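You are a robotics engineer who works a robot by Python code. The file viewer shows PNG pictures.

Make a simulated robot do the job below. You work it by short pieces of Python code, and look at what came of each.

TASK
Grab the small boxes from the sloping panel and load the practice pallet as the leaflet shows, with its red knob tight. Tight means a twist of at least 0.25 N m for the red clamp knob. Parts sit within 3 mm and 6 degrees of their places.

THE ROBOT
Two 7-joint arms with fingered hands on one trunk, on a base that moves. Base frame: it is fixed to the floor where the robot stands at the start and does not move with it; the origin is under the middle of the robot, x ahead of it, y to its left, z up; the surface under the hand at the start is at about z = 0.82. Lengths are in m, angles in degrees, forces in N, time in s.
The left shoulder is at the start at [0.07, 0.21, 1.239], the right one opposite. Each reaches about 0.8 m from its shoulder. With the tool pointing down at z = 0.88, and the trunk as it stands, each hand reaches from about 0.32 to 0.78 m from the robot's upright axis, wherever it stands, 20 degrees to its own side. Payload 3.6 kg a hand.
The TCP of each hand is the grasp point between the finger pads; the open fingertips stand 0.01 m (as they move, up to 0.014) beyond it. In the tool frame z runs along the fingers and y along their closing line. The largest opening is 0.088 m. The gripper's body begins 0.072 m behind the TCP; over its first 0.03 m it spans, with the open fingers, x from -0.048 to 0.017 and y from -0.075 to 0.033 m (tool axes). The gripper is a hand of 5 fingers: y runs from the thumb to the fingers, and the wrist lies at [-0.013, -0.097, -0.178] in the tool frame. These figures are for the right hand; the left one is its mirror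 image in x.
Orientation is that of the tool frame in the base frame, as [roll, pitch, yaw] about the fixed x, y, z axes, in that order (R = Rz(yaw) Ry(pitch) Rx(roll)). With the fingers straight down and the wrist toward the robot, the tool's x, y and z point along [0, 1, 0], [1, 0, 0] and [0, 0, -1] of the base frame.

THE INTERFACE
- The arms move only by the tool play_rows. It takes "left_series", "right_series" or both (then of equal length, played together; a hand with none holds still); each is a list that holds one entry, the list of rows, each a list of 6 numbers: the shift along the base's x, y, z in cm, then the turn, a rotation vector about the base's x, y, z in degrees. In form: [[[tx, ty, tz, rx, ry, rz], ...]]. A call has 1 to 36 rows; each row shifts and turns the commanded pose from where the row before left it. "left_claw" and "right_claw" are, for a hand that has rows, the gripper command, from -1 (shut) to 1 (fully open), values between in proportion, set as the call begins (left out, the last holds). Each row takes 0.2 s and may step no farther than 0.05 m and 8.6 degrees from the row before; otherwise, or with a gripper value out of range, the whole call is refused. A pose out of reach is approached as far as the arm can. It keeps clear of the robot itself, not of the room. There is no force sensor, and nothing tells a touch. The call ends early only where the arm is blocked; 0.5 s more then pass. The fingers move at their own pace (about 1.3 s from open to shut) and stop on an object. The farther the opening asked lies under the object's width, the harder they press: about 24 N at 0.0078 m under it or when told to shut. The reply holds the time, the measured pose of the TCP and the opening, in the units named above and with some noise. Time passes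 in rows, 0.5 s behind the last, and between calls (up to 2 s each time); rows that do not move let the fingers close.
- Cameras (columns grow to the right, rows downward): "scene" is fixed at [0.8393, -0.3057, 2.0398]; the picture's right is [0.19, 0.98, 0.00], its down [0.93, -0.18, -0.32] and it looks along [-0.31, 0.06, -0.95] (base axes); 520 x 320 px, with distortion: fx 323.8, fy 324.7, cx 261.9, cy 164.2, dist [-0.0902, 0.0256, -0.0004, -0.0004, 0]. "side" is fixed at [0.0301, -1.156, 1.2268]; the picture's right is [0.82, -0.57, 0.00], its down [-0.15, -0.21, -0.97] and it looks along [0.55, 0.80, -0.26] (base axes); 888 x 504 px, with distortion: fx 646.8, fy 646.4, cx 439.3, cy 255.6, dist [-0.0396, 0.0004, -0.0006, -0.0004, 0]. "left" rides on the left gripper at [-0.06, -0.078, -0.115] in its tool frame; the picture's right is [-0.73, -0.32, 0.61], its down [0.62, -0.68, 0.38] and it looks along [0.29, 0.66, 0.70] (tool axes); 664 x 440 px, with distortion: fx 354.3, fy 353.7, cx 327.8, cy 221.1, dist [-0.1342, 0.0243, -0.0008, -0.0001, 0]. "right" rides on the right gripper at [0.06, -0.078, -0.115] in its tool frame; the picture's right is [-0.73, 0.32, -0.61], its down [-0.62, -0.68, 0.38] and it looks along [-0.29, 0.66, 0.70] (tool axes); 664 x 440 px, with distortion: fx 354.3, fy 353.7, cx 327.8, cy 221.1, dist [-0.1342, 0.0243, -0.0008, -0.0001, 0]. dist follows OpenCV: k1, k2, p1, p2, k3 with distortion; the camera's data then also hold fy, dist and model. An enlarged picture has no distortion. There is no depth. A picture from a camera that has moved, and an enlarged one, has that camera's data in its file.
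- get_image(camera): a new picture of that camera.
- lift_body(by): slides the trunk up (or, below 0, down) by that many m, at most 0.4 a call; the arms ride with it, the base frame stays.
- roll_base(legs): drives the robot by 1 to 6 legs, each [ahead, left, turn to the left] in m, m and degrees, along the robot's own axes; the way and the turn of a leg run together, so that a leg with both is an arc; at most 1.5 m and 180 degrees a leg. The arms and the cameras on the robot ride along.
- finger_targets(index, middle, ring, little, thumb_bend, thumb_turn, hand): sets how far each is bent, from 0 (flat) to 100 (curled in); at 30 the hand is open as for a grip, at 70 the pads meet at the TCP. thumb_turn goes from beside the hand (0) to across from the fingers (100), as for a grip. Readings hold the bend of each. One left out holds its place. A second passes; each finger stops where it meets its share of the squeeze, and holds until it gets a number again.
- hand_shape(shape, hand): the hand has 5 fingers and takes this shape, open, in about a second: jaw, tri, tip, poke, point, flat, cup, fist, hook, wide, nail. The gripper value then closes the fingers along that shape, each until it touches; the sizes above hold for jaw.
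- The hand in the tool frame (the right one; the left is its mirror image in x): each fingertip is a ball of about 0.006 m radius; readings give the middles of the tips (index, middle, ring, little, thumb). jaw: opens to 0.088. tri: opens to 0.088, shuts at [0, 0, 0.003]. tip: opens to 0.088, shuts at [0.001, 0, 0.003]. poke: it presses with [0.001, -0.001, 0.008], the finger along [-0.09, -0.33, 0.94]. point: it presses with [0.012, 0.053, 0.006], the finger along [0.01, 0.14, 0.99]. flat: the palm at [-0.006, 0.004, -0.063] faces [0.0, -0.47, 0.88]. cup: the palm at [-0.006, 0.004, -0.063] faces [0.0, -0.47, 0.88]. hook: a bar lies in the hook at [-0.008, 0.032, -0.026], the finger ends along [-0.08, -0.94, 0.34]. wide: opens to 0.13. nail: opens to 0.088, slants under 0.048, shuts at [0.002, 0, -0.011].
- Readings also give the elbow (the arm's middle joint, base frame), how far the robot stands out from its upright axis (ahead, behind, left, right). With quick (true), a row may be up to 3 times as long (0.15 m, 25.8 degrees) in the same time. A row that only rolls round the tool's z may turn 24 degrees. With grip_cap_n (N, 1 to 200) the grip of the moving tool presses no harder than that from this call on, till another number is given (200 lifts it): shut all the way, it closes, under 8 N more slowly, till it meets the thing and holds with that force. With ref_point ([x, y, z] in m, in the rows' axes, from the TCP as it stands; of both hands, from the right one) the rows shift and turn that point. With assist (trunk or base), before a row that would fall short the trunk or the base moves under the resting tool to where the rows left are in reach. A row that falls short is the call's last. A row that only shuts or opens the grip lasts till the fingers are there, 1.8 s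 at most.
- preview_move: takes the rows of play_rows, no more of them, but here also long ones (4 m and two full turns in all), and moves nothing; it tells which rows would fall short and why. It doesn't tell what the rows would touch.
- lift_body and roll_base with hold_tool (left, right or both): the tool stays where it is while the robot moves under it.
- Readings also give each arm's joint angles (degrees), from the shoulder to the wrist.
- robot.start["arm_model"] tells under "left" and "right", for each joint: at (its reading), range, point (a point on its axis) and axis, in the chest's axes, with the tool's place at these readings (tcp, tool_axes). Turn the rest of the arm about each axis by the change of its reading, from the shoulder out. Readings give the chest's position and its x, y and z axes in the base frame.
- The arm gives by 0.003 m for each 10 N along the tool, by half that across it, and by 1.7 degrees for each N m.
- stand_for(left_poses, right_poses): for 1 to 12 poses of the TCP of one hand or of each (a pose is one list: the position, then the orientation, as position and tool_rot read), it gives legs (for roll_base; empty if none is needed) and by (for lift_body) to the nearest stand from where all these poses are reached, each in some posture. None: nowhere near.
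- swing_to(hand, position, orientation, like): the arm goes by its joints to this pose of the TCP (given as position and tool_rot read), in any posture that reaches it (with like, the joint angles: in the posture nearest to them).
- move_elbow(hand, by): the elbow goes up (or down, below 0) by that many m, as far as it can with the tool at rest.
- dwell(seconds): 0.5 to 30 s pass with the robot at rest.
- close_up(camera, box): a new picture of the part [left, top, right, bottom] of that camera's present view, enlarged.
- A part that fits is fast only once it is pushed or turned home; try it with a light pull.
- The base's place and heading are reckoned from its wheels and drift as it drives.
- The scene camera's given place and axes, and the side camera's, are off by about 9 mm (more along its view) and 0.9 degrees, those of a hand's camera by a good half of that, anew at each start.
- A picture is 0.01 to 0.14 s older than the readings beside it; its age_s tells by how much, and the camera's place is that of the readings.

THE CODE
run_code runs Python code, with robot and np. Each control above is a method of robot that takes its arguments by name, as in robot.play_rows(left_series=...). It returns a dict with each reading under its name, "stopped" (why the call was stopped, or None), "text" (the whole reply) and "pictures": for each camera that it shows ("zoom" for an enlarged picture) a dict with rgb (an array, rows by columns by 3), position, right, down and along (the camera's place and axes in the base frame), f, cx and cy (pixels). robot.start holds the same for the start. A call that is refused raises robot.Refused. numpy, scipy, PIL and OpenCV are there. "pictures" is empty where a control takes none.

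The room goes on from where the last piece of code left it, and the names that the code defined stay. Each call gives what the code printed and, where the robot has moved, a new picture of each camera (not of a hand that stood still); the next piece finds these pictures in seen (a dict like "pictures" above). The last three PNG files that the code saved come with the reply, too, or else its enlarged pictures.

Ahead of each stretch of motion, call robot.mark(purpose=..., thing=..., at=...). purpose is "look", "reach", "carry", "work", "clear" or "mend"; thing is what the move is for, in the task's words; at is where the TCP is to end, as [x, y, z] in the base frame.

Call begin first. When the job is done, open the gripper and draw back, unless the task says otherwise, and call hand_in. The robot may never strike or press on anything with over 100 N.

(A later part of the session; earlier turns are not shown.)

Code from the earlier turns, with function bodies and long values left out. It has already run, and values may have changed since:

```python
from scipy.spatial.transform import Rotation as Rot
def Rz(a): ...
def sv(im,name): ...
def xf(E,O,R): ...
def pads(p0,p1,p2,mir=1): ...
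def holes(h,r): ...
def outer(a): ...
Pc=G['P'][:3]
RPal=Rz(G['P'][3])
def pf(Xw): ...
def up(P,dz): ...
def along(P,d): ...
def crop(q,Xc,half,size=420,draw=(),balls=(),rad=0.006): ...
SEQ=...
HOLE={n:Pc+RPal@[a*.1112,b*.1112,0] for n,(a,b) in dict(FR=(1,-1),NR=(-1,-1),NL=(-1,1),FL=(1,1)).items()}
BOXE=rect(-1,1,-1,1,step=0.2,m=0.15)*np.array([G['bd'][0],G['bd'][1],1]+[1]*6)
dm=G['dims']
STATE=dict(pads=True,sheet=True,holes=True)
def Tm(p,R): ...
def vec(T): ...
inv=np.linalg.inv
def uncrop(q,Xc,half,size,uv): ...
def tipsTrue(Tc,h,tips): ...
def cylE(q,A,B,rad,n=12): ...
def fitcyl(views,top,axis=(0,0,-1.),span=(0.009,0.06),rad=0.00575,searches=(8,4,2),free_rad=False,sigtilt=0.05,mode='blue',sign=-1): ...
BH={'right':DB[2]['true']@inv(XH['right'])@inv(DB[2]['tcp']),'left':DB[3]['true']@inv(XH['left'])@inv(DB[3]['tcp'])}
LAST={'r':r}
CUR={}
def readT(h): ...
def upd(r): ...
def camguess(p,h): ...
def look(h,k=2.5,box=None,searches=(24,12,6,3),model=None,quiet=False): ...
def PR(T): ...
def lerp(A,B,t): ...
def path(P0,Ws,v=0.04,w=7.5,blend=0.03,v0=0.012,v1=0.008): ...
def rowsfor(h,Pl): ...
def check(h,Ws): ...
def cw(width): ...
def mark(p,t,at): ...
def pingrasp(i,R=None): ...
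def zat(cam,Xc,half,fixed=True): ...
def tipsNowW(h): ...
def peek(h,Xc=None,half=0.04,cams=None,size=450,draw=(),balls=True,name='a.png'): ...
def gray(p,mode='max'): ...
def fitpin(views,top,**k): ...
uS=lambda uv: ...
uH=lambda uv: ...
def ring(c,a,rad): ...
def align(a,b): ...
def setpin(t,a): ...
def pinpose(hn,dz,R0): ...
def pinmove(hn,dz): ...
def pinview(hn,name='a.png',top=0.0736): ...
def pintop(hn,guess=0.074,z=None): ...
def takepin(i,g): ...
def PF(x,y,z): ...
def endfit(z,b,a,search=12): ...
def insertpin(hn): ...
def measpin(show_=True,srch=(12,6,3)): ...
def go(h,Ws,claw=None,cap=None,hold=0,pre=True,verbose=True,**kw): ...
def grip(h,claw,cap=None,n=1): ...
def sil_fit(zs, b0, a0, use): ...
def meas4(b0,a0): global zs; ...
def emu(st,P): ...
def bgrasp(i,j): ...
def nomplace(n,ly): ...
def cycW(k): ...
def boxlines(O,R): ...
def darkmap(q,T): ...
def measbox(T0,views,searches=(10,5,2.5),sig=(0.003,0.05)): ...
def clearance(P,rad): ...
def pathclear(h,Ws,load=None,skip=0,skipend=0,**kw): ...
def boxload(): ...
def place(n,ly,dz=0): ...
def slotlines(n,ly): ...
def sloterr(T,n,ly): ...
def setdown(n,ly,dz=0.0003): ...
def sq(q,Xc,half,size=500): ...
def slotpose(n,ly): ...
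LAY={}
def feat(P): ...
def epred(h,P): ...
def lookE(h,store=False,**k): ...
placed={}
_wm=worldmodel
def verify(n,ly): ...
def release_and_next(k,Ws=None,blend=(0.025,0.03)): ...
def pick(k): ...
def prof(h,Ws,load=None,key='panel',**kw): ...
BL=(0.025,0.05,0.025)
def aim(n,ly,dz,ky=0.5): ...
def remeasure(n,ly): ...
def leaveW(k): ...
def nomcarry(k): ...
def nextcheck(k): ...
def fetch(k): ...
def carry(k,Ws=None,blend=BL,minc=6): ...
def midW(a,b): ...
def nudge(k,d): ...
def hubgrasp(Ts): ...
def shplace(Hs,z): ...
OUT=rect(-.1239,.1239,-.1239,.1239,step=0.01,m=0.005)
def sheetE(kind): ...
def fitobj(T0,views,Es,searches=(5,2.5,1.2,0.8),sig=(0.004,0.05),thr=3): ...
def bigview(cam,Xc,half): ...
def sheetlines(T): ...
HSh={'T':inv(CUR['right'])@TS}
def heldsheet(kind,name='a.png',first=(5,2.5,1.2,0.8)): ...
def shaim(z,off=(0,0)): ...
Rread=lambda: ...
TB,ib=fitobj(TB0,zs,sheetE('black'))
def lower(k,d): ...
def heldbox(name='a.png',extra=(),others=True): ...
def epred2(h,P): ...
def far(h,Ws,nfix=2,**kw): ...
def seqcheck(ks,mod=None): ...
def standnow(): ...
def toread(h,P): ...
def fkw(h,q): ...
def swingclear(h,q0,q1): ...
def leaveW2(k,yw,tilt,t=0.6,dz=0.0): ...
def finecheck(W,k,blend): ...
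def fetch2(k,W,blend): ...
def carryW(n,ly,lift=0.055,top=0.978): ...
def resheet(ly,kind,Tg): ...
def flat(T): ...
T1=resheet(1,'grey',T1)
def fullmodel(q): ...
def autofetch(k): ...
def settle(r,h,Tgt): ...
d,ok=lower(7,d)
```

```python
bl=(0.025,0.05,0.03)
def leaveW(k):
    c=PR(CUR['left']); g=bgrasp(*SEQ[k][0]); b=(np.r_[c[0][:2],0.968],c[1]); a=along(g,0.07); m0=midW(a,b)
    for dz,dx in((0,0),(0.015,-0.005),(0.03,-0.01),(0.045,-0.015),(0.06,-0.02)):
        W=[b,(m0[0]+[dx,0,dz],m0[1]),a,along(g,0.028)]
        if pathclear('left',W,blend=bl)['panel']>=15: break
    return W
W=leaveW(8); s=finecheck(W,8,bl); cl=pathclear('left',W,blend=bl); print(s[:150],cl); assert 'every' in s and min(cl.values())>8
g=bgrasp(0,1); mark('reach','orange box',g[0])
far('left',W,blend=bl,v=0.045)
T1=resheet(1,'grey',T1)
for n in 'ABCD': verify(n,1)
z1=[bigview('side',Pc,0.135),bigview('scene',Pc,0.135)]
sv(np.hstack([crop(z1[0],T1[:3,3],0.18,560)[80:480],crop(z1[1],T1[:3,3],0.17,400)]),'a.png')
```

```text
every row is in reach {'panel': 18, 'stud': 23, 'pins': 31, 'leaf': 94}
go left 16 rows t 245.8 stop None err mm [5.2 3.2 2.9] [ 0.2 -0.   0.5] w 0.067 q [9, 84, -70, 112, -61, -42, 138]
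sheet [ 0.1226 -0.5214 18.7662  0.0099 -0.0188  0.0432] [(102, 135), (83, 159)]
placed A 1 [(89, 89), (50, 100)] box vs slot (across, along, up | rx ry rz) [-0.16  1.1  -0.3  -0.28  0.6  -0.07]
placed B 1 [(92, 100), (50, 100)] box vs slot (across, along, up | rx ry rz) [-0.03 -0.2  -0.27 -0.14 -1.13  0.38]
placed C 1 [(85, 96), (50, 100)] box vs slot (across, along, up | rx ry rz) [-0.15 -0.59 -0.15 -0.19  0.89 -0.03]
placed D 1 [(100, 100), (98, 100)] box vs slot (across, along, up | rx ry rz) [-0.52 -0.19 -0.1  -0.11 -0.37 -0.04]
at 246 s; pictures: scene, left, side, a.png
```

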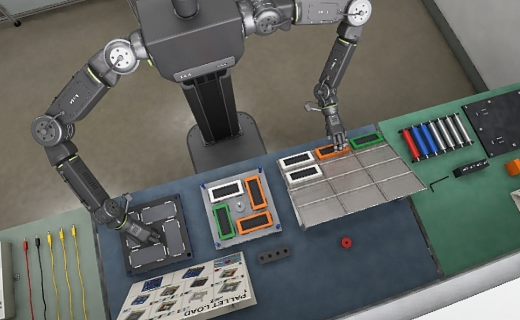

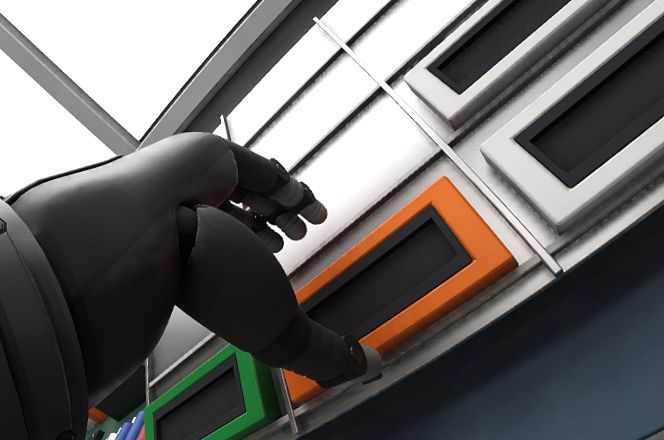

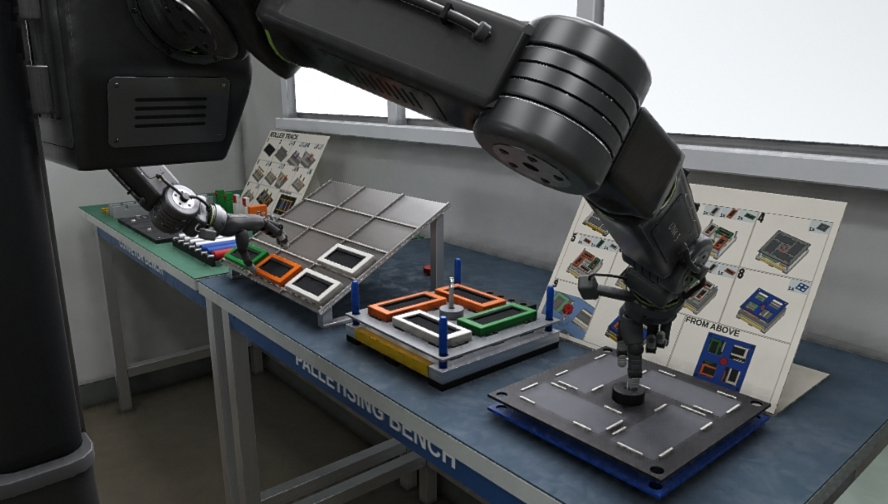

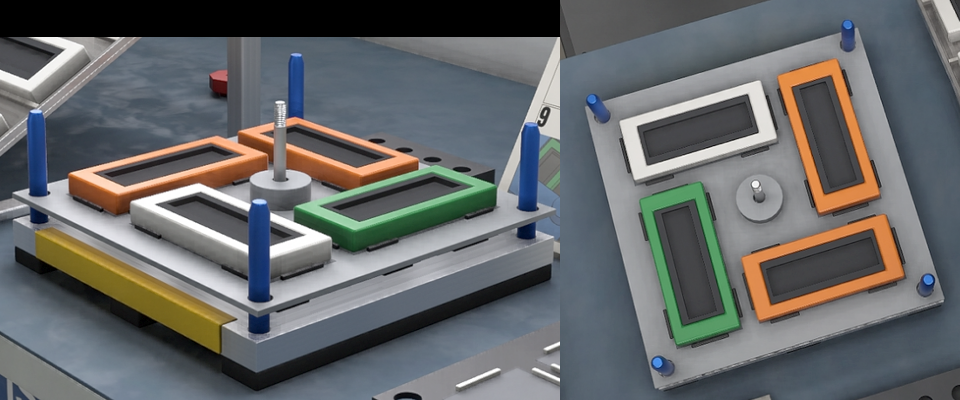

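```python
def sheetE(kind):
    if kind=='grey': return [(pads(*dm[:3],mir=-1),1,'max'),(holes(dm[3],dm[6]),0,'max')]
    if kind=='black': return [(pads(*dm[:3],mir=1),-1,'max'),(holes(dm[3],dm[6]),0,'max'),(OUT[::2],0,'max')]
    return BLUE
def takesheet(kind,Ts):
    mdl=[(xf(E,*PR(Ts)),sg,mode) for E,sg,mode in sheetE(kind)]
    lookE('right',searches=(16,8,3),model=mdl); g=hubgrasp(Ts); mark('reach',kind+' sheet',g[0])
    go('right',[up(g,0.014),g],v=0.012,v0=0.008,v1=0.004)
    lookE('right',searches=(8,4,3),model=mdl); e=CUR['right'][:3,3]-g[0]; print('grasp offset',e*1000); assert np.abs(e).max()<0.0025
    grip('right',cw(0.026)); HSh['T']=inv(CUR['right'])@Ts
    mark('carry',kind+' sheet',shaim(0.04)[0])
    c=PR(CUR['right']); go('right',[up(c,0.012)],v=0.004,v0=0.003,v1=0.004)
    HSh['T']=HSh['T']@Tm([0,0,-0.0008],np.eye(3))
    return heldsheet(kind)
T=takesheet('black',TB)
```

```text
look right (86, 142) shift [ 0.7  -0.03  1.27 -0.28  0.34  0.3 ] sd [0.07 0.08 0.02]
go right 4 rows t 247.0 stop None err mm [0.2 0.4 0.8] [ 0.3 -0.1 -0.3] w 0.0538 q [39, 65, -71, 80, 104, -26, -45]
look right (76, 116) shift [ 0.59  0.02 -0.04  0.19 -0.18 -0.22] sd [0.06 0.08 0.02]
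grasp offset [ 0.5887  0.0153 -0.0409]
grip right t 248.5 w 0.0272 tips [[8.5, 21.3, 2.9], [-8.3, 22.0, 3.0], [-19.8, -6.1, -52.0], [-30.1, -6.6, -57.0], [0.6, -20.7, 2.2]]
go right 4 rows t 249.9 stop None err mm [-0.1  0.3  0.4] [ 0. -0.  0.] w 0.0293 q [40, 67, -71, 82, 102, -27, -42]
in hand change [ 1.38 -0.48  0.38 -0.3   0.54  1.73] [(112, 121)] | room vs hand [-0.65 -0.45 -0.27  0.01  0.    0.05] [(163, 236), (151, 217)]
sheet vs pallet [   0.62 -338.56   13.89   -0.29    0.52    1.78]
at 250 s; pictures: scene, right, side, a.png
```

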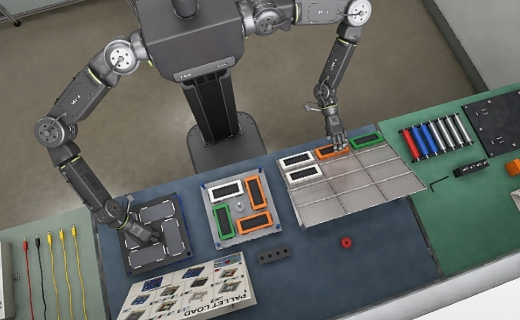

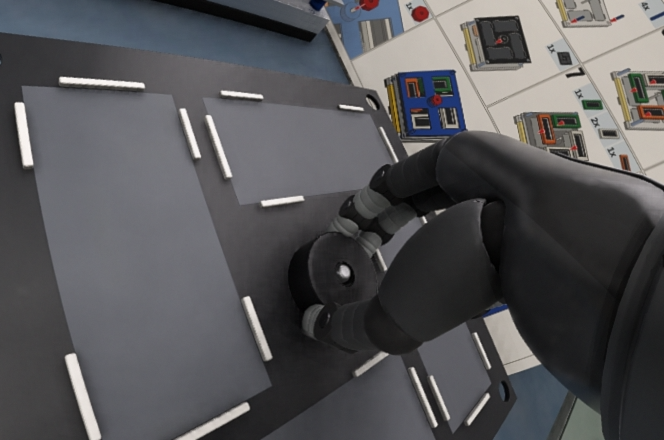

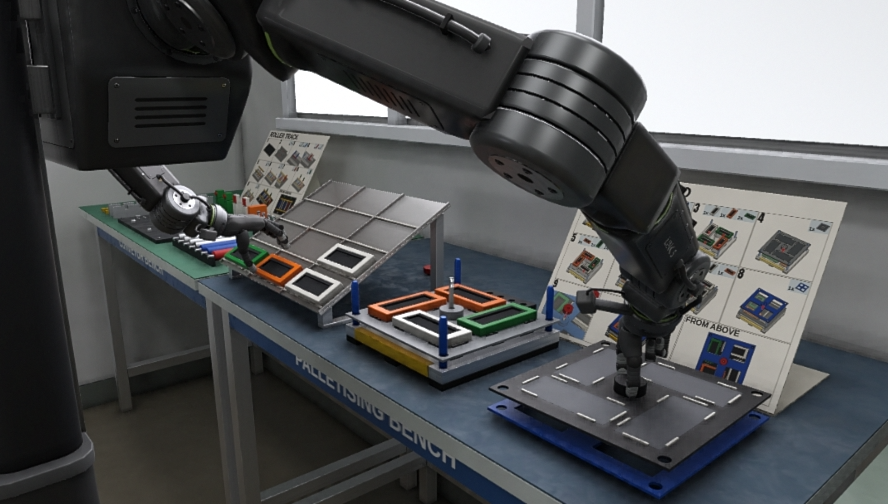

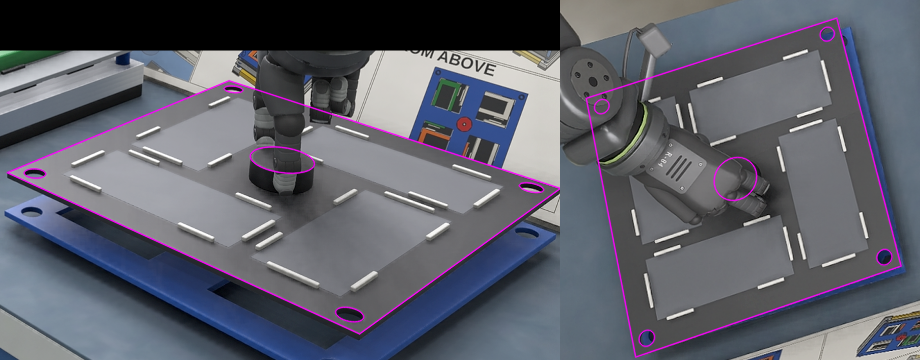

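```python
def carrysheet(kind,T):
    c=PR(CUR['right']); o=pf(T[:3,3])
    go('right',[up(c,0.03),shaim(0.106,(o[0]-0.003,o[1])),shaim(0.105,(0.0,-0.012)),shaim(0.095,(-0.002,0.002))],v=0.035,v0=0.006,v1=0.004,blend=[0.01,0.03,0.015],hold=4)
    return heldsheet(kind)
T=carrysheet('black',T)
```

```text
go right 23 rows t 255.2 stop None err mm [-1.2  0.2 -1.9] [-0.1  0.4  0.2] w 0.0303 q [50, 33, -74, 104, 35, -58, 37]
in hand change [-0.08 -0.15 -0.08  0.4   0.24 -0.43] [(92, 120)] | room vs hand [ 1.25 -2.06 -1.44 -0.01  0.22  0.11] [(121, 200), (136, 217)]
sheet vs pallet [-0.85 -0.21 93.46  0.4   0.46 -0.32]
at 255 s; pictures: scene, right, side, a.png
```

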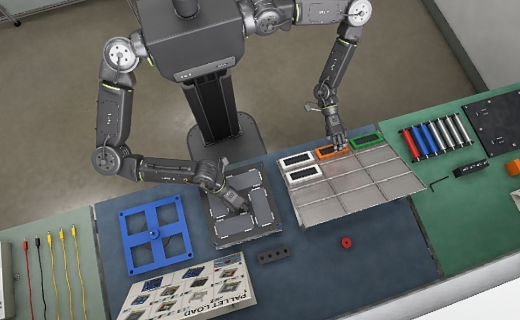

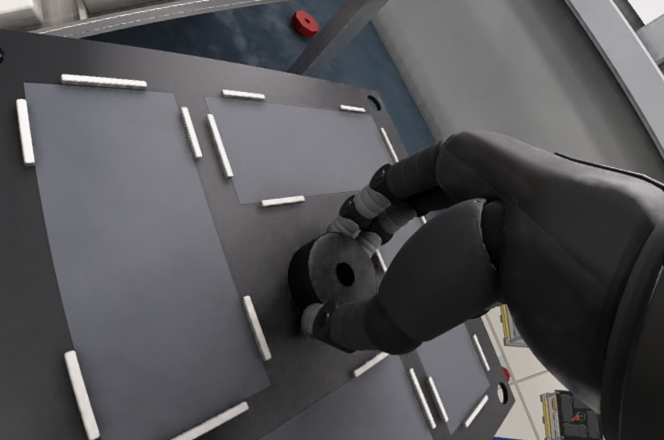

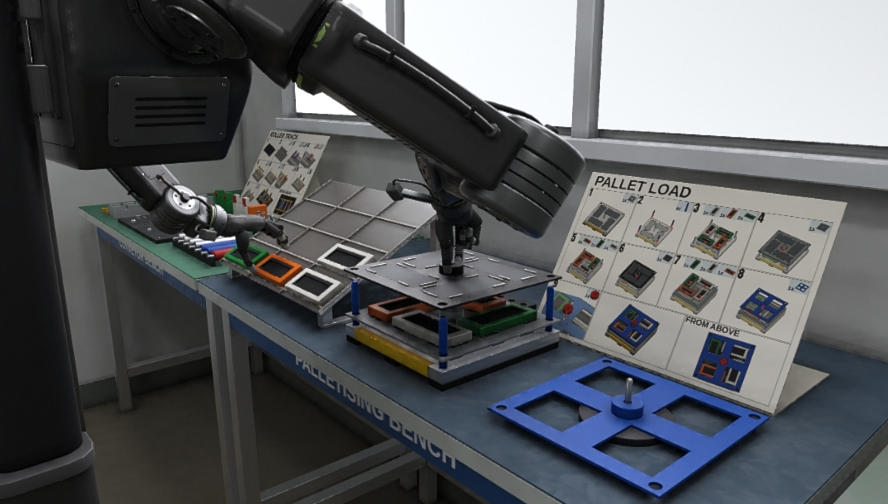

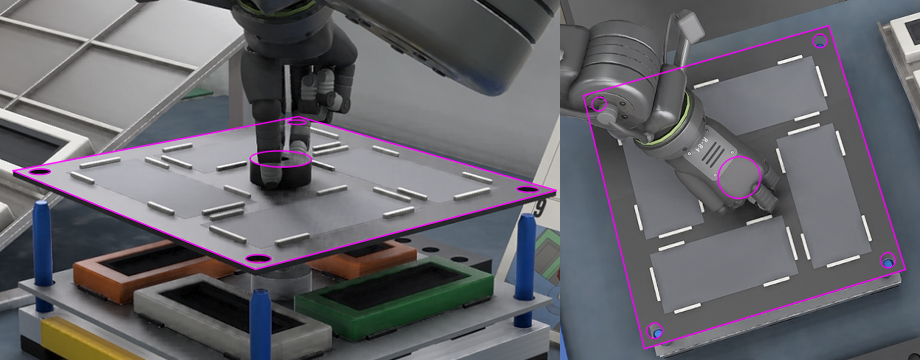

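```python
def lowersheet(kind):
    go('right',[shaim(0.091),shaim(0.0825)],v=0.003,v0=0.0015,v1=0.0015,w=0.5,blend=0.001,hold=1)
    T=heldsheet(kind); d=vec(inv(Tm(Pc,RPal))@T)
    assert abs(d[2]-82.5)<1.5 and np.abs(d[3:]).max()<0.9 and np.abs(d[:2]).max()<1.5
    go('right',[shaim(0.080),shaim(0.064)],v=0.005,v0=0.002,v1=0.003,w=0.5,blend=0.001)
    return heldsheet(kind)
T=lowersheet('black')
```

```text
go right 7 rows t 256.7 stop None err mm [-2.6  1.6  0.4] [ 0.1  0.2 -0.4] w 0.0303 q [49, 33, -75, 103, 34, -57, 37]
in hand change [ 0.01 -0.13  0.04 -0.26 -0.42  0.08] [(94, 114)] | room vs hand [ 0.43 -0.49 -0.11  0.15  0.05 -0.33] [(121, 200), (127, 210)]
sheet vs pallet [ 0.44 -0.62 82.43 -0.11 -0.37 -0.24]
go right 6 rows t 258.3 stop None err mm [-2.6  1.2 12.5] [-0.  -0.6  0.3] w 0.0316 q [49, 32, -75, 101, 34, -56, 36]
in hand change [ 0.31 -0.84  2.3   0.06  0.54  1.79] [(86, 111)] | room vs hand [ 2.88 -0.85 -0.43  0.02  0.01  0.08] [(137, 199), (143, 223)]
sheet vs pallet [ 0.89 -0.13 78.38 -0.02  0.    2.13]
at 258 s; pictures: scene, right, side, a.png
```

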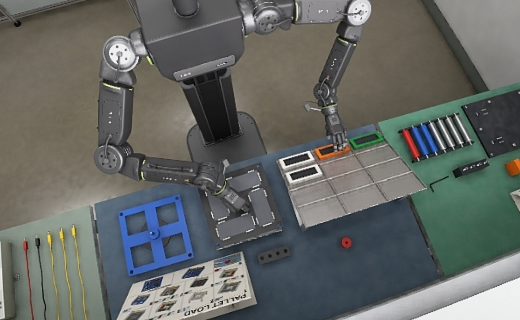

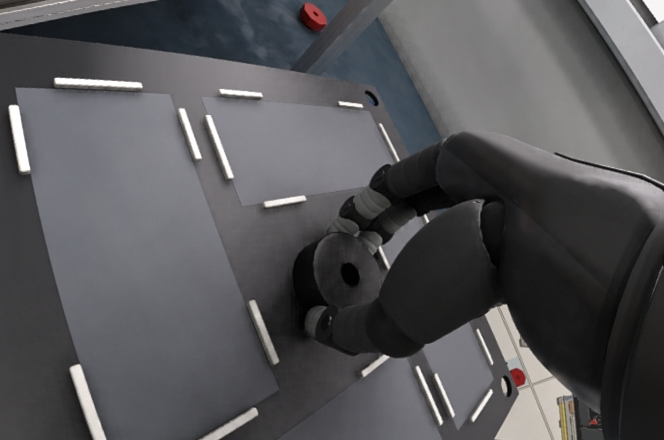

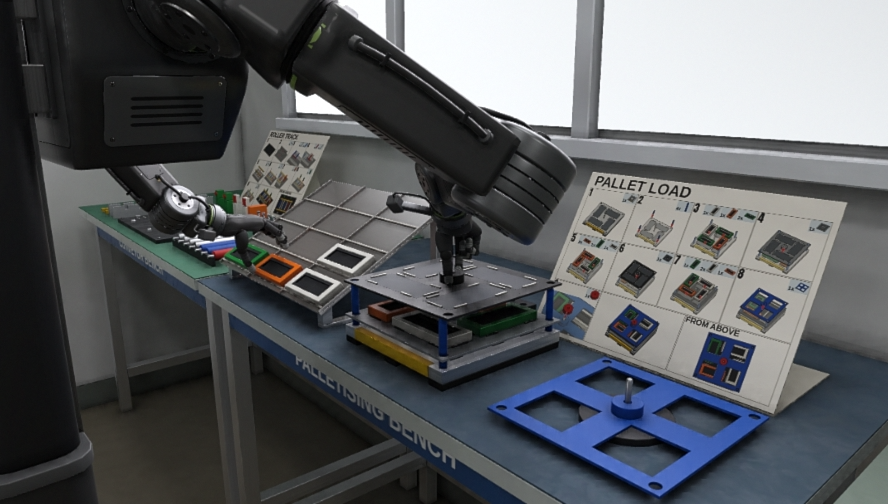

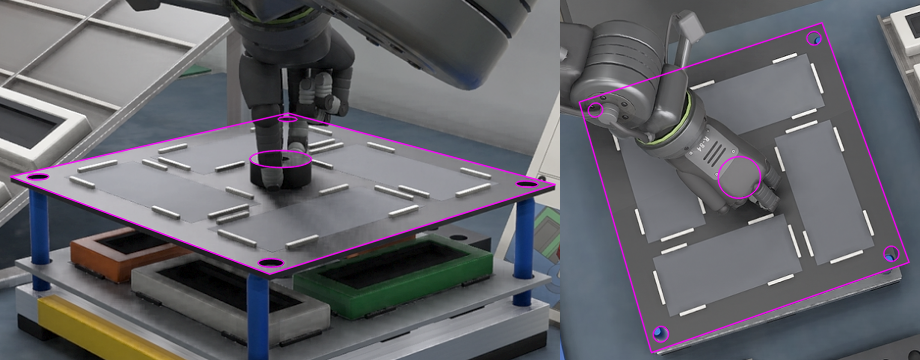

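```python
mark('mend','black sheet',shaim(0.081)[0])
# the commanded pose lies about 12 mm under the actual one
Tc=CUR['right'].copy(); Tc[2,3]-=0.0121; Tc[:3,3]-=RPal@np.array([0.0,0.0,0]); CUR['right']=Tc
c=PR(Tc); r=go('right',[up(c,0.0165)],v=0.006,v0=0.006,v1=0.003)
T=heldsheet('black')
```

```text
go right 4 rows t 259.5 stop None err mm [-2.7  1.1  0.1] [-0.   0.3  0.2] w 0.0299 q [49, 33, -74, 103, 34, -57, 36]
in hand change [-0.38  0.77 -2.05  0.81  0.12 -0.36] [(89, 111)] | room vs hand [ 0.34 -1.6  -0.26 -0.2   0.31  0.13] [(126, 204), (142, 225)]
sheet vs pallet [ 0.86 -0.96 80.45  0.58  0.44  1.9 ]
at 260 s; pictures: scene, right, side, a.png
```

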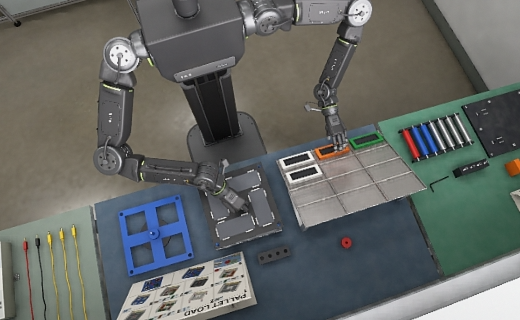

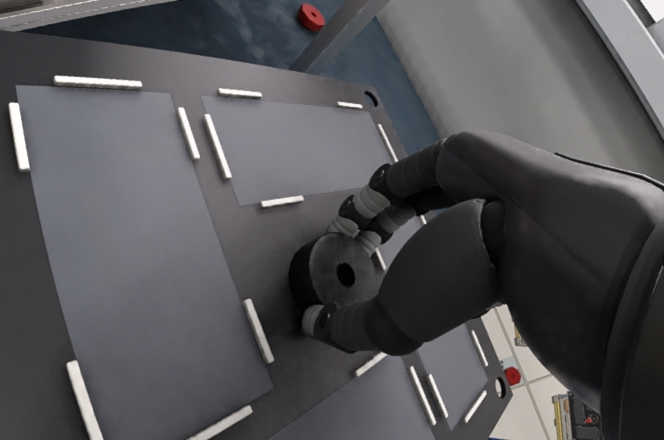

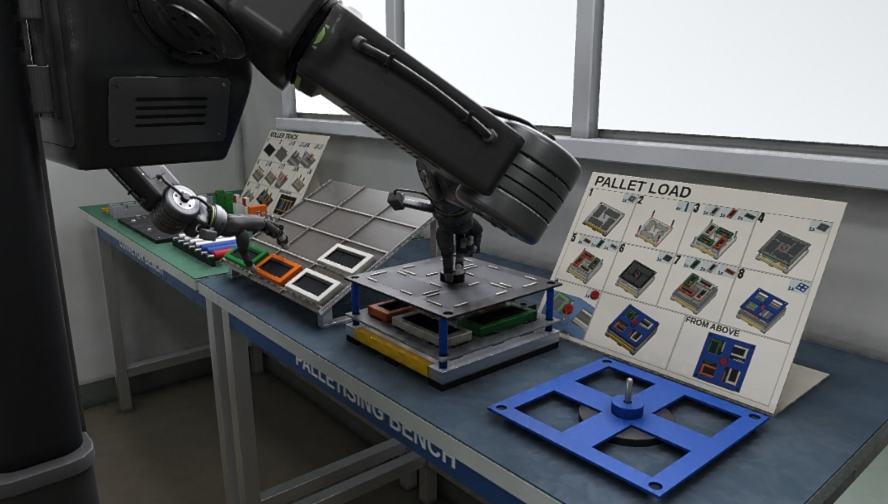

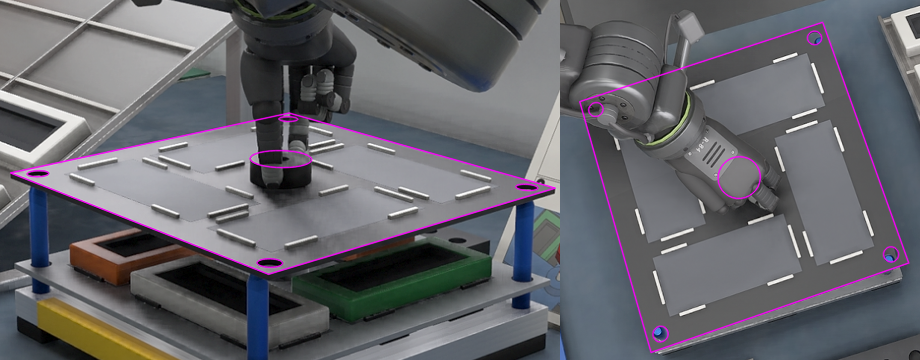

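```python
def shd(T): return vec(inv(Tm(Pc,RPal))@T)
def enterpins(kind,T,tries=3):
    for it in range(tries):
        d=shd(T)
        if abs(d[5])<0.55 and np.abs(d[3:5]).max()<0.7 and d[2]<83.5: break
        go('right',[shaim(0.0808)],v=0.002,v0=0.0015,v1=0.0015,w=0.6); T=heldsheet(kind)
    else:
        d=shd(T)
        if abs(d[5])>0.55: return T,False
    go('right',[shaim(0.0745)],v=0.004,v0=0.004,v1=0.004,w=0.6); T=heldsheet(kind); d=shd(T)
    return T,d[2]<76 and abs(d[5])<1.0 and np.abs(d[3:5]).max()<0.9
T,ok=enterpins('black',T); print(ok)
```

```text
go right 4 rows t 260.9 stop None err mm [-2.5  1.   1.6] [-0.1  0.2 -0.1] w 0.0302 q [49, 32, -74, 103, 32, -59, 38]
in hand change [ 0.42 -0.38  0.05 -0.4   0.    0.13] [(84, 110)] | room vs hand [-0.69 -0.47  0.88  0.21  0.31 -0.25] [(131, 207), (130, 209)]
sheet vs pallet [-0.26 -0.85 81.73 -0.19  0.31 -0.12]
go right 2 rows t 261.8 stop None err mm [-2.7  3.5  3.4] [ 0.  -0.4 -0.1] w 0.03 q [48, 32, -74, 102, 31, -58, 38]
in hand change [-0.11 -0.    0.74 -0.32  0.07  1.72] [(82, 109)] | room vs hand [ 0.45  0.95  3.15 -0.05 -0.4  -0.05] [(131, 197), (141, 225)]
sheet vs pallet [ 0.31  0.98 78.39 -0.36 -0.32  1.66]
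False
at 262 s; pictures: scene, right, side, a.png
```

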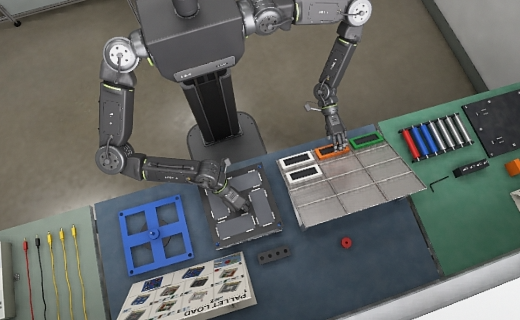

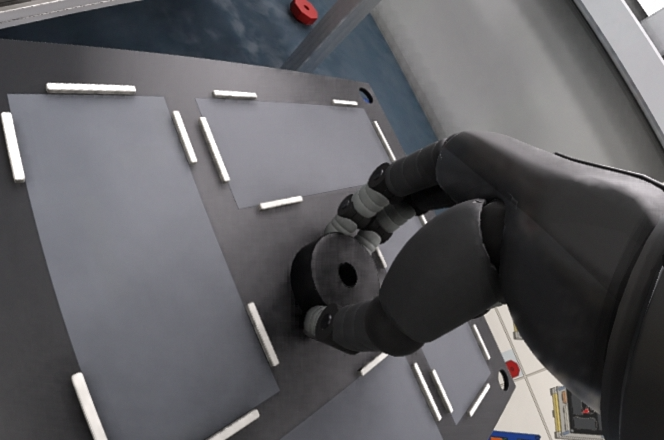

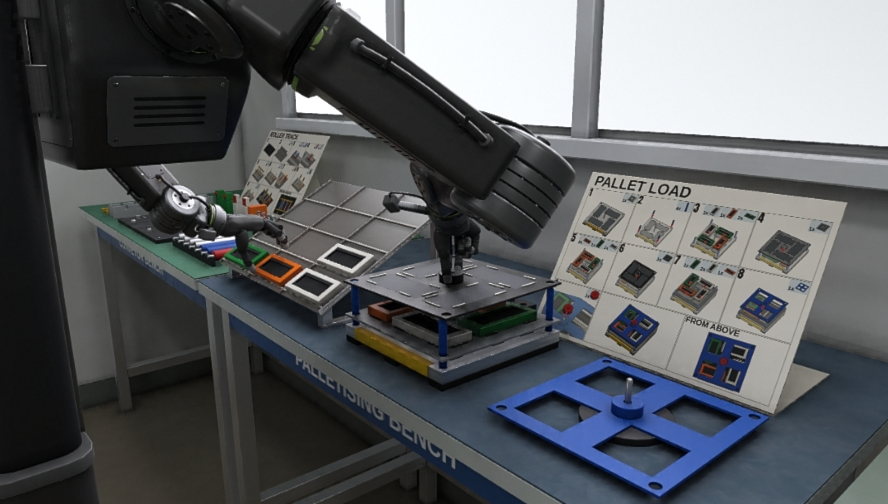

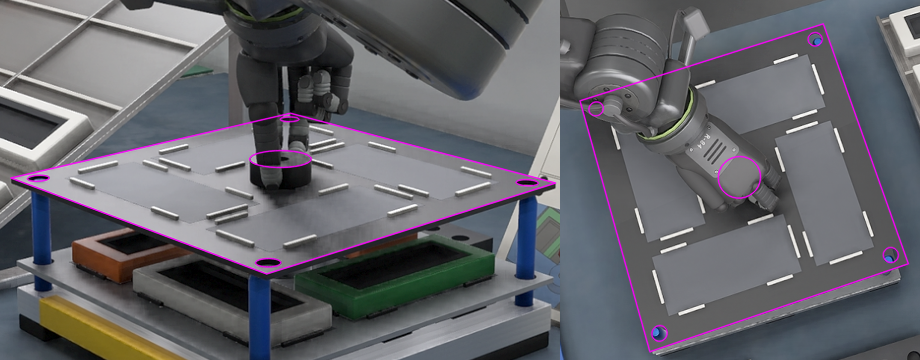

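```python
import inspect
Tsh=CUR['right']@HSh['T']; print(shd(Tsh))
ims=[];ims2=[]
for hn in ['FR','NR','NL','FL']:
    X=HOLE[hn]+[0,0,0.0743]
    z=zat('scene',X,0.03)
    dr=[ring(X,np.array([0,0,1.]),0.004)]+sheetlines(Tsh)
    ims.append(crop(z,X,0.02,400,draw=dr))
    z=zat('side',X,0.03)
    ims2.append(crop(z,X+[0,0,-0.01],0.035,400,draw=dr))
sv(np.vstack([np.hstack(ims),np.hstack(ims2)]),'a.png')
p=robot.get_image(camera='right')['pictures']['right']; sv(p['rgb'],'b.png')
```

```text
[ 0.3105  0.9813 78.3919 -0.3567 -0.3235  1.6634]
at 262 s; pictures: a.png, b.png
```

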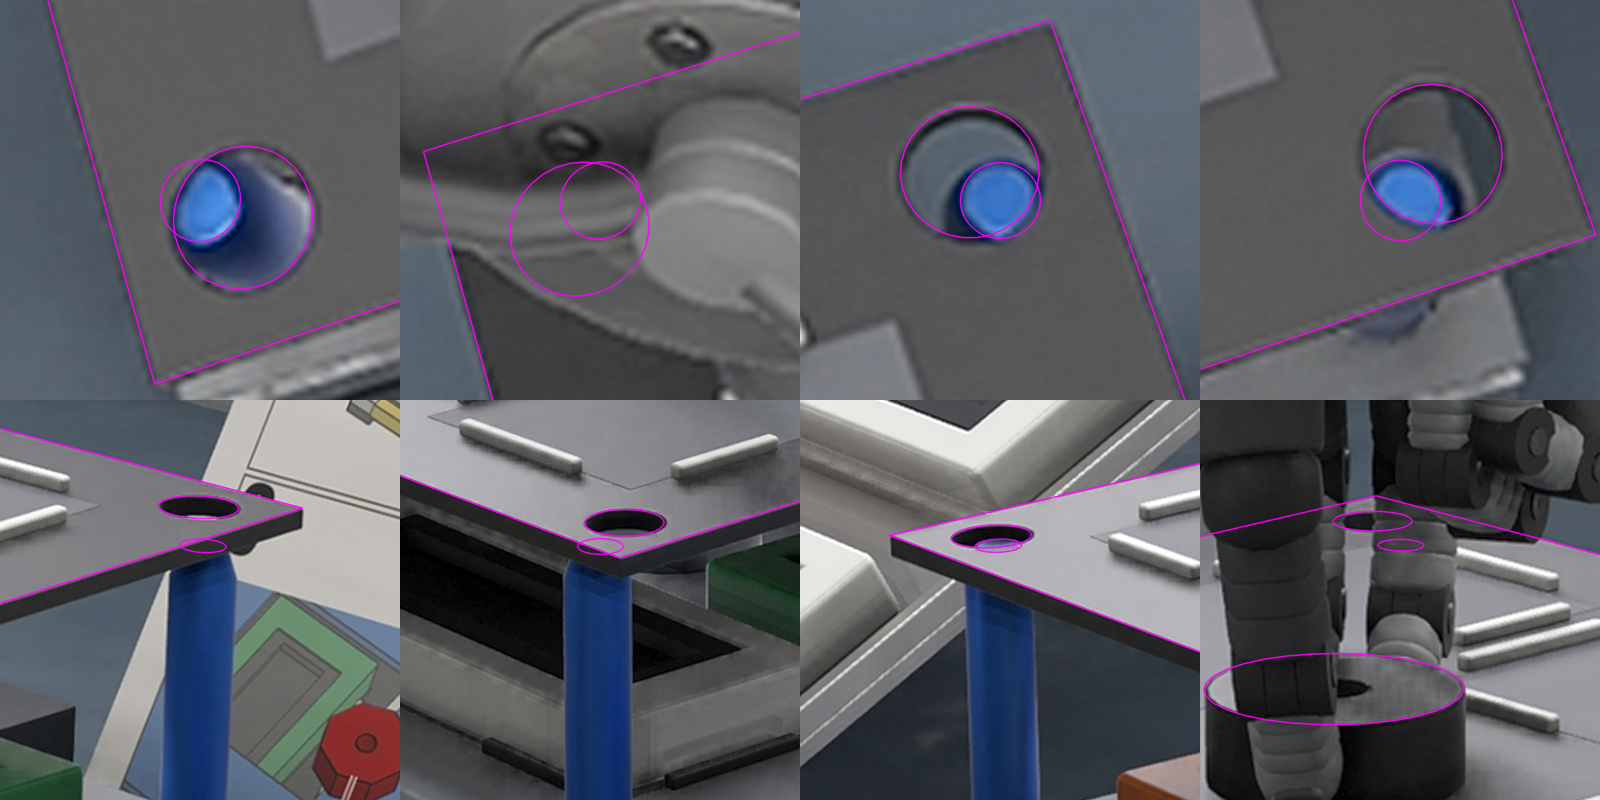

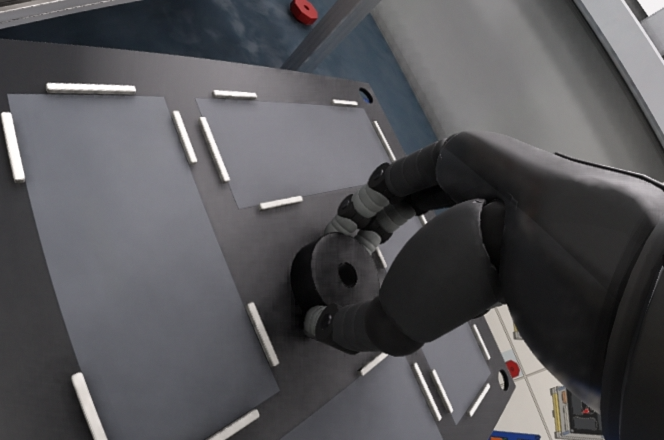

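```python
CUR['right']=Tm(CUR['right'][:3,3]-[0,0,0.0032],CUR['right'][:3,:3])
mark('mend','black sheet',shaim(0.04)[0])
c=PR(CUR['right'])
go('right',[up(c,0.0042),shaim(0.0800)],v=0.002,v0=0.002,v1=0.001,w=0.5,blend=0.0005,hold=1)
T=heldsheet('black')
T=heldsheet('black')
```

```text
go right 7 rows t 263.3 stop None err mm [-1.2  2.9  0.2] [0.1 0.3 0.2] w 0.03 q [48, 32, -74, 103, 30, -59, 40]
in hand change [-0.34  0.56 -0.73  0.64  0.18 -1.3 ] [(87, 110)] | room vs hand [0.55 0.51 0.26 0.15 0.32 0.01] [(131, 198), (134, 215)]
sheet vs pallet [ 0.23  1.06 79.53  0.79  0.5  -1.28]
in hand change [-0.01  0.   -0.    0.   -0.   -0.  ] [(88, 109)] | room vs hand [ 0.    0.    0.02  0.01 -0.    0.02] [(130, 205), (137, 215)]
sheet vs pallet [ 0.22  1.06 79.55  0.8   0.49 -1.27]
at 263 s; pictures: scene, side, a.png
```

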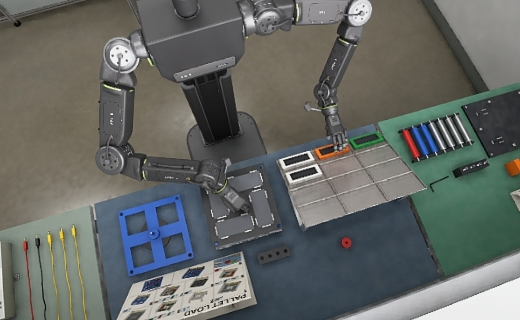

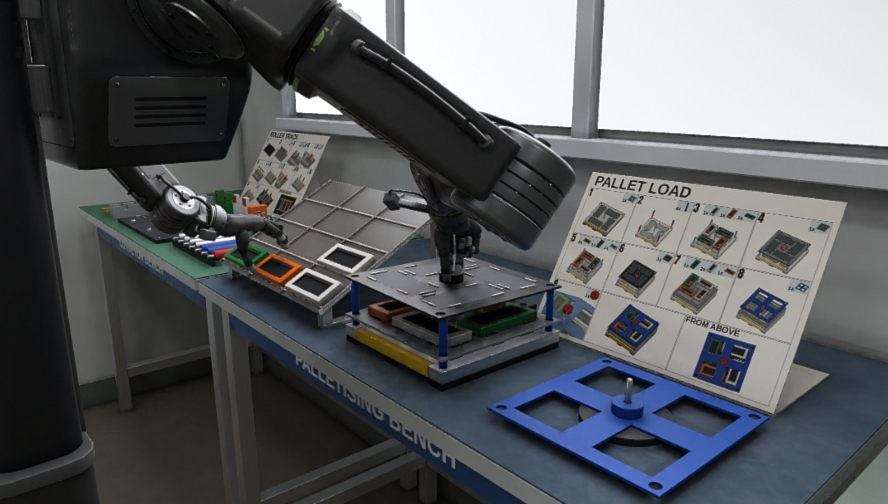

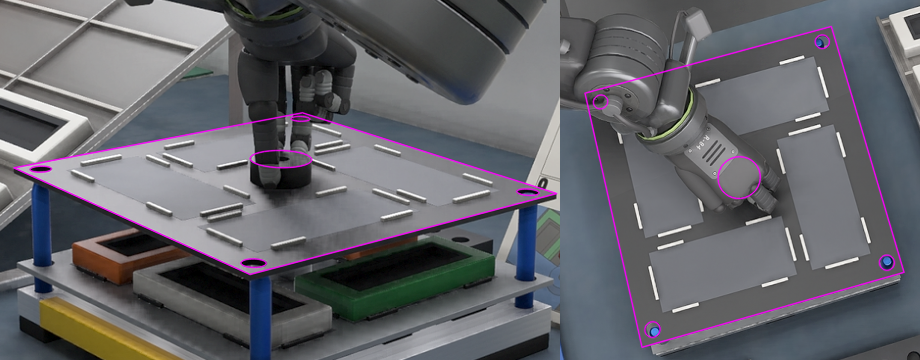

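```python
def corners(Tsh,name='a.png'):
    ims=[];ims2=[]
    for hn in ['FR','NR','NL','FL']:
        X=HOLE[hn]+[0,0,0.0743]
        z=zat('scene',X,0.03)
        dr=[ring(X,np.array([0,0,1.]),0.004)]
        ims.append(crop(z,X,0.02,360,draw=dr))
        z=zat('side',X,0.03)
        ims2.append(crop(z,X+[0,0,-0.005],0.025,360,draw=dr))
        hc=(Tsh@np.r_[pf(HOLE[hn])[:2],0,1])[:3]; print(hn,np.round((pf(hc)-pf(HOLE[hn]))*1000,1))
    sv(np.vstack([np.hstack(ims),np.hstack(ims2)]),name)
corners(T)
```

```text
FR [-2.3 -1.3 77. ]
NR [-2.2  3.6 79. ]
NL [ 2.7  3.5 82.1]
FL [ 2.7 -1.4 80.1]
at 263 s; pictures: a.png
```

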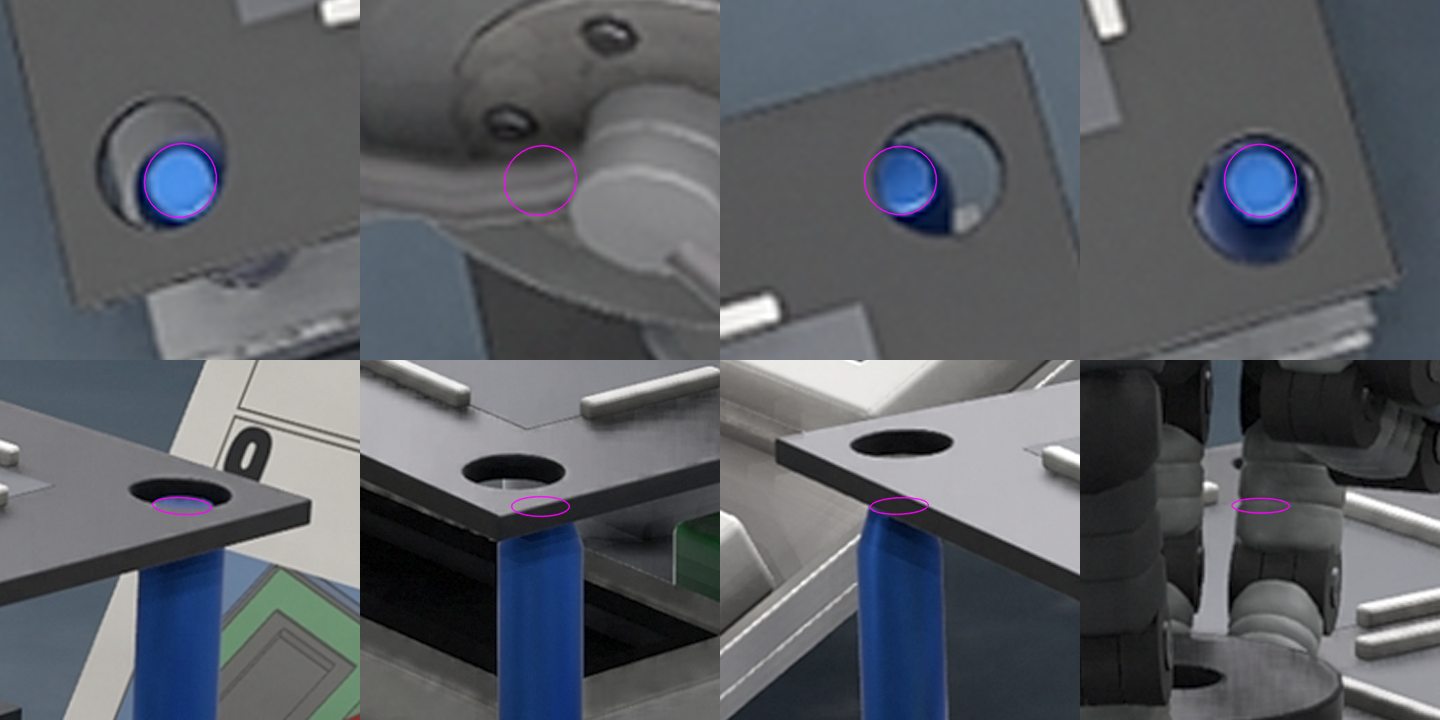

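```python
def shaim2(z,rx=0,ry=0,rz=0,off=(0,0)): return PR(Tm(PF(off[0],off[1],z),RPal@Rot.from_rotvec([rx,ry,rz],degrees=True).as_matrix())@inv(HSh['T']))
mark('carry','black sheet',shaim(0.0365)[0])
go('right',[shaim2(0.0792,0.8,0.5,-0.3,(0,0.0003)),shaim2(0.0765,0.5,0.3,-0.3)],v=0.0015,v0=0.001,v1=0.001,w=0.4,blend=0.0003,hold=1)
T=heldsheet('black'); corners(T,'b.png')
```

```text
go right 6 rows t 264.7 stop None err mm [-1.8  2.6  0.2] [-0.1 -0.2 -0.3] w 0.03 q [48, 32, -74, 103, 30, -58, 39]
in hand change [-0.01 -0.    0.    0.08  0.08  0.01] [(88, 112)] | room vs hand [ 0.43 -0.75  0.06 -0.18 -0.26 -0.14] [(123, 201), (129, 203)]
sheet vs pallet [ 0.42 -0.76 76.56  0.4   0.13 -0.43]
FR [-0.4 -1.6 75.5]
NR [-0.4  0.1 76. ]
NL [ 1.3  0.1 77.6]
FL [ 1.2 -1.6 77.1]
at 265 s; pictures: scene, right, side, a.png, b.png
```

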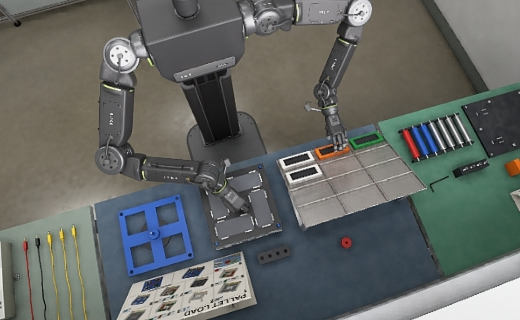

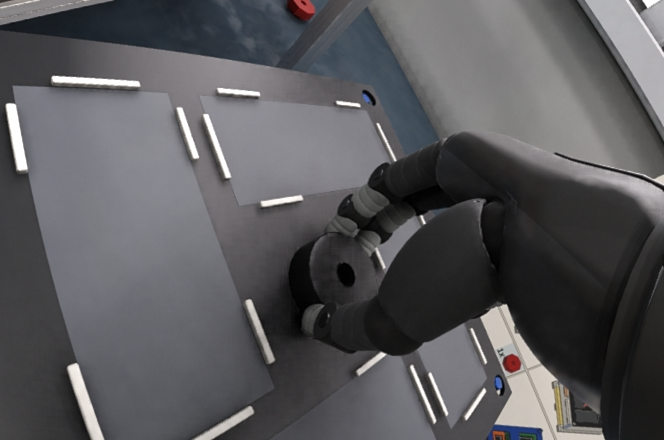

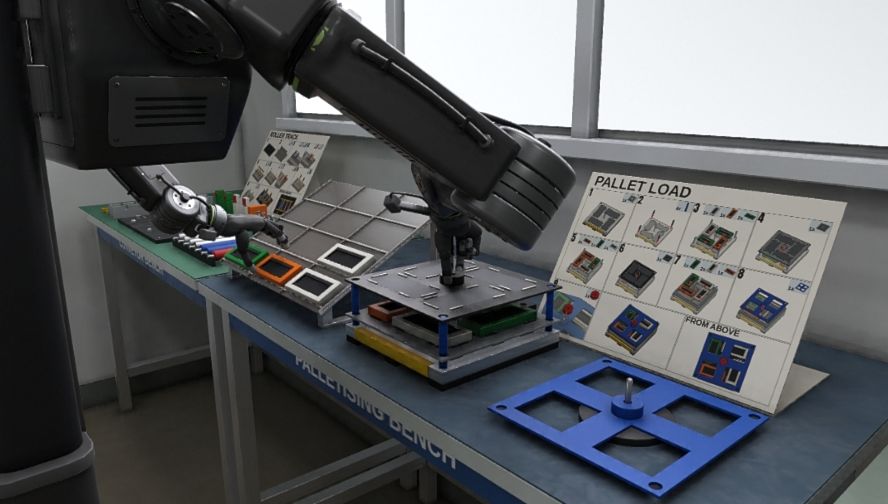

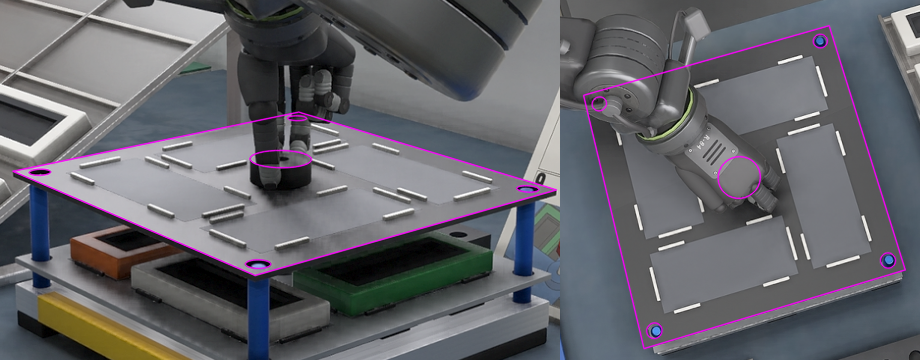

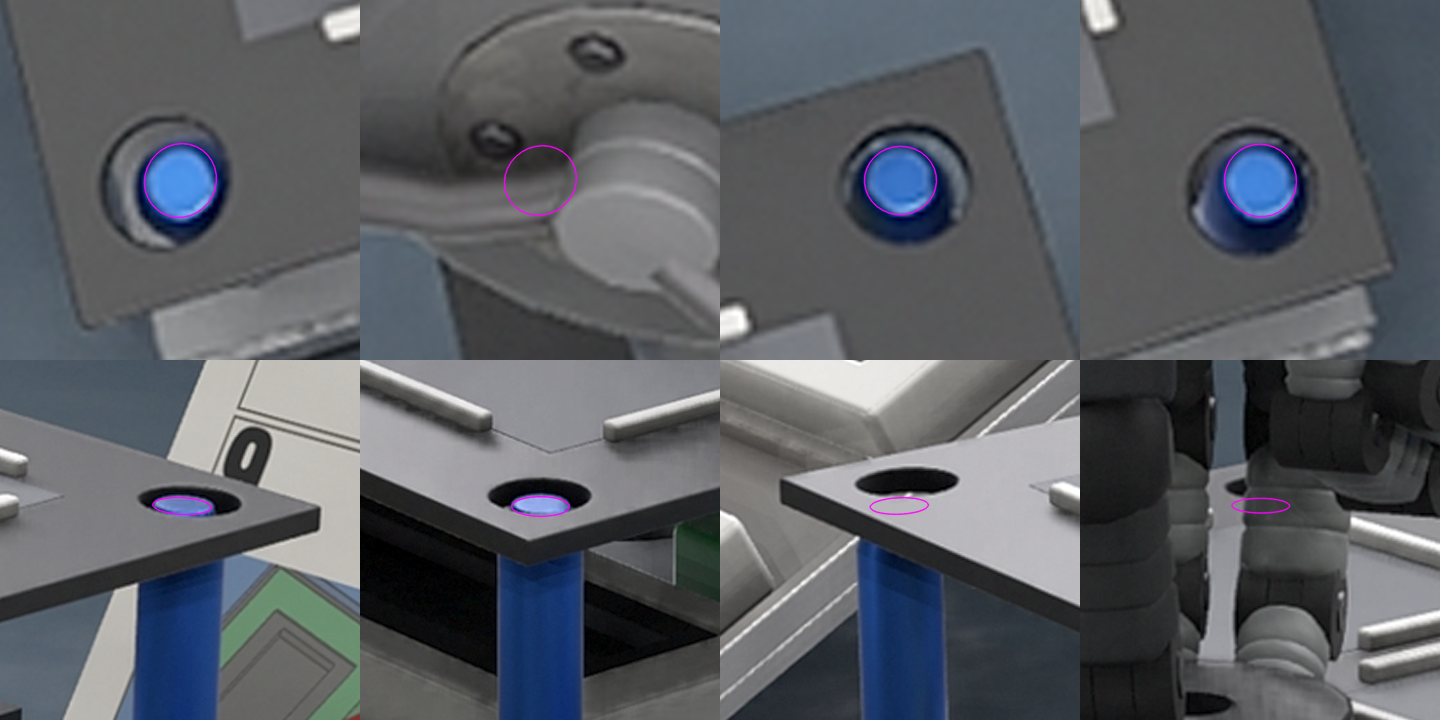

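```python
go('right',[shaim(0.073),shaim(0.062)],v=0.005,v0=0.002,v1=0.003,w=0.5,blend=0.001)
T=heldsheet('black'); d=shd(T); assert abs(d[2]-62)<1.5 and np.abs(d[3:]).max()<1.0
go('right',[shaim(0.0366)],v=0.007,v0=0.004,v1=0.002,w=0.5)
T=heldsheet('black')
```

```text
go right 5 rows t 266.2 stop None err mm [-4.1  2.8 -0.8] [-0.1  0.3  0.1] w 0.03 q [47, 31, -76, 101, 29, -57, 39]
in hand change [ 0.18 -0.13  0.02 -0.23 -0.18  0.13] [(85, 115)] | room vs hand [-1.27  0.8  -0.81 -0.2   0.25  0.08] [(116, 194), (135, 200)]
sheet vs pallet [-1.09  0.66 61.21 -0.43  0.07  0.21]
go right 6 rows t 267.6 stop None err mm [-2.2  1.6  0.9] [-0.  -0.3  0.1] w 0.0302 q [45, 31, -76, 97, 27, -53, 39]
in hand change [-0.21 -0.07  0.09  0.09  0.35 -0.05] [(82, 113)] | room vs hand [ 0.6  -0.81  1.02 -0.14 -0.34  0.21] [(118, 190), (138, 217)]
sheet vs pallet [ 0.4  -0.88 37.7  -0.04  0.01  0.16]
at 268 s; pictures: scene, right, side, a.png
```

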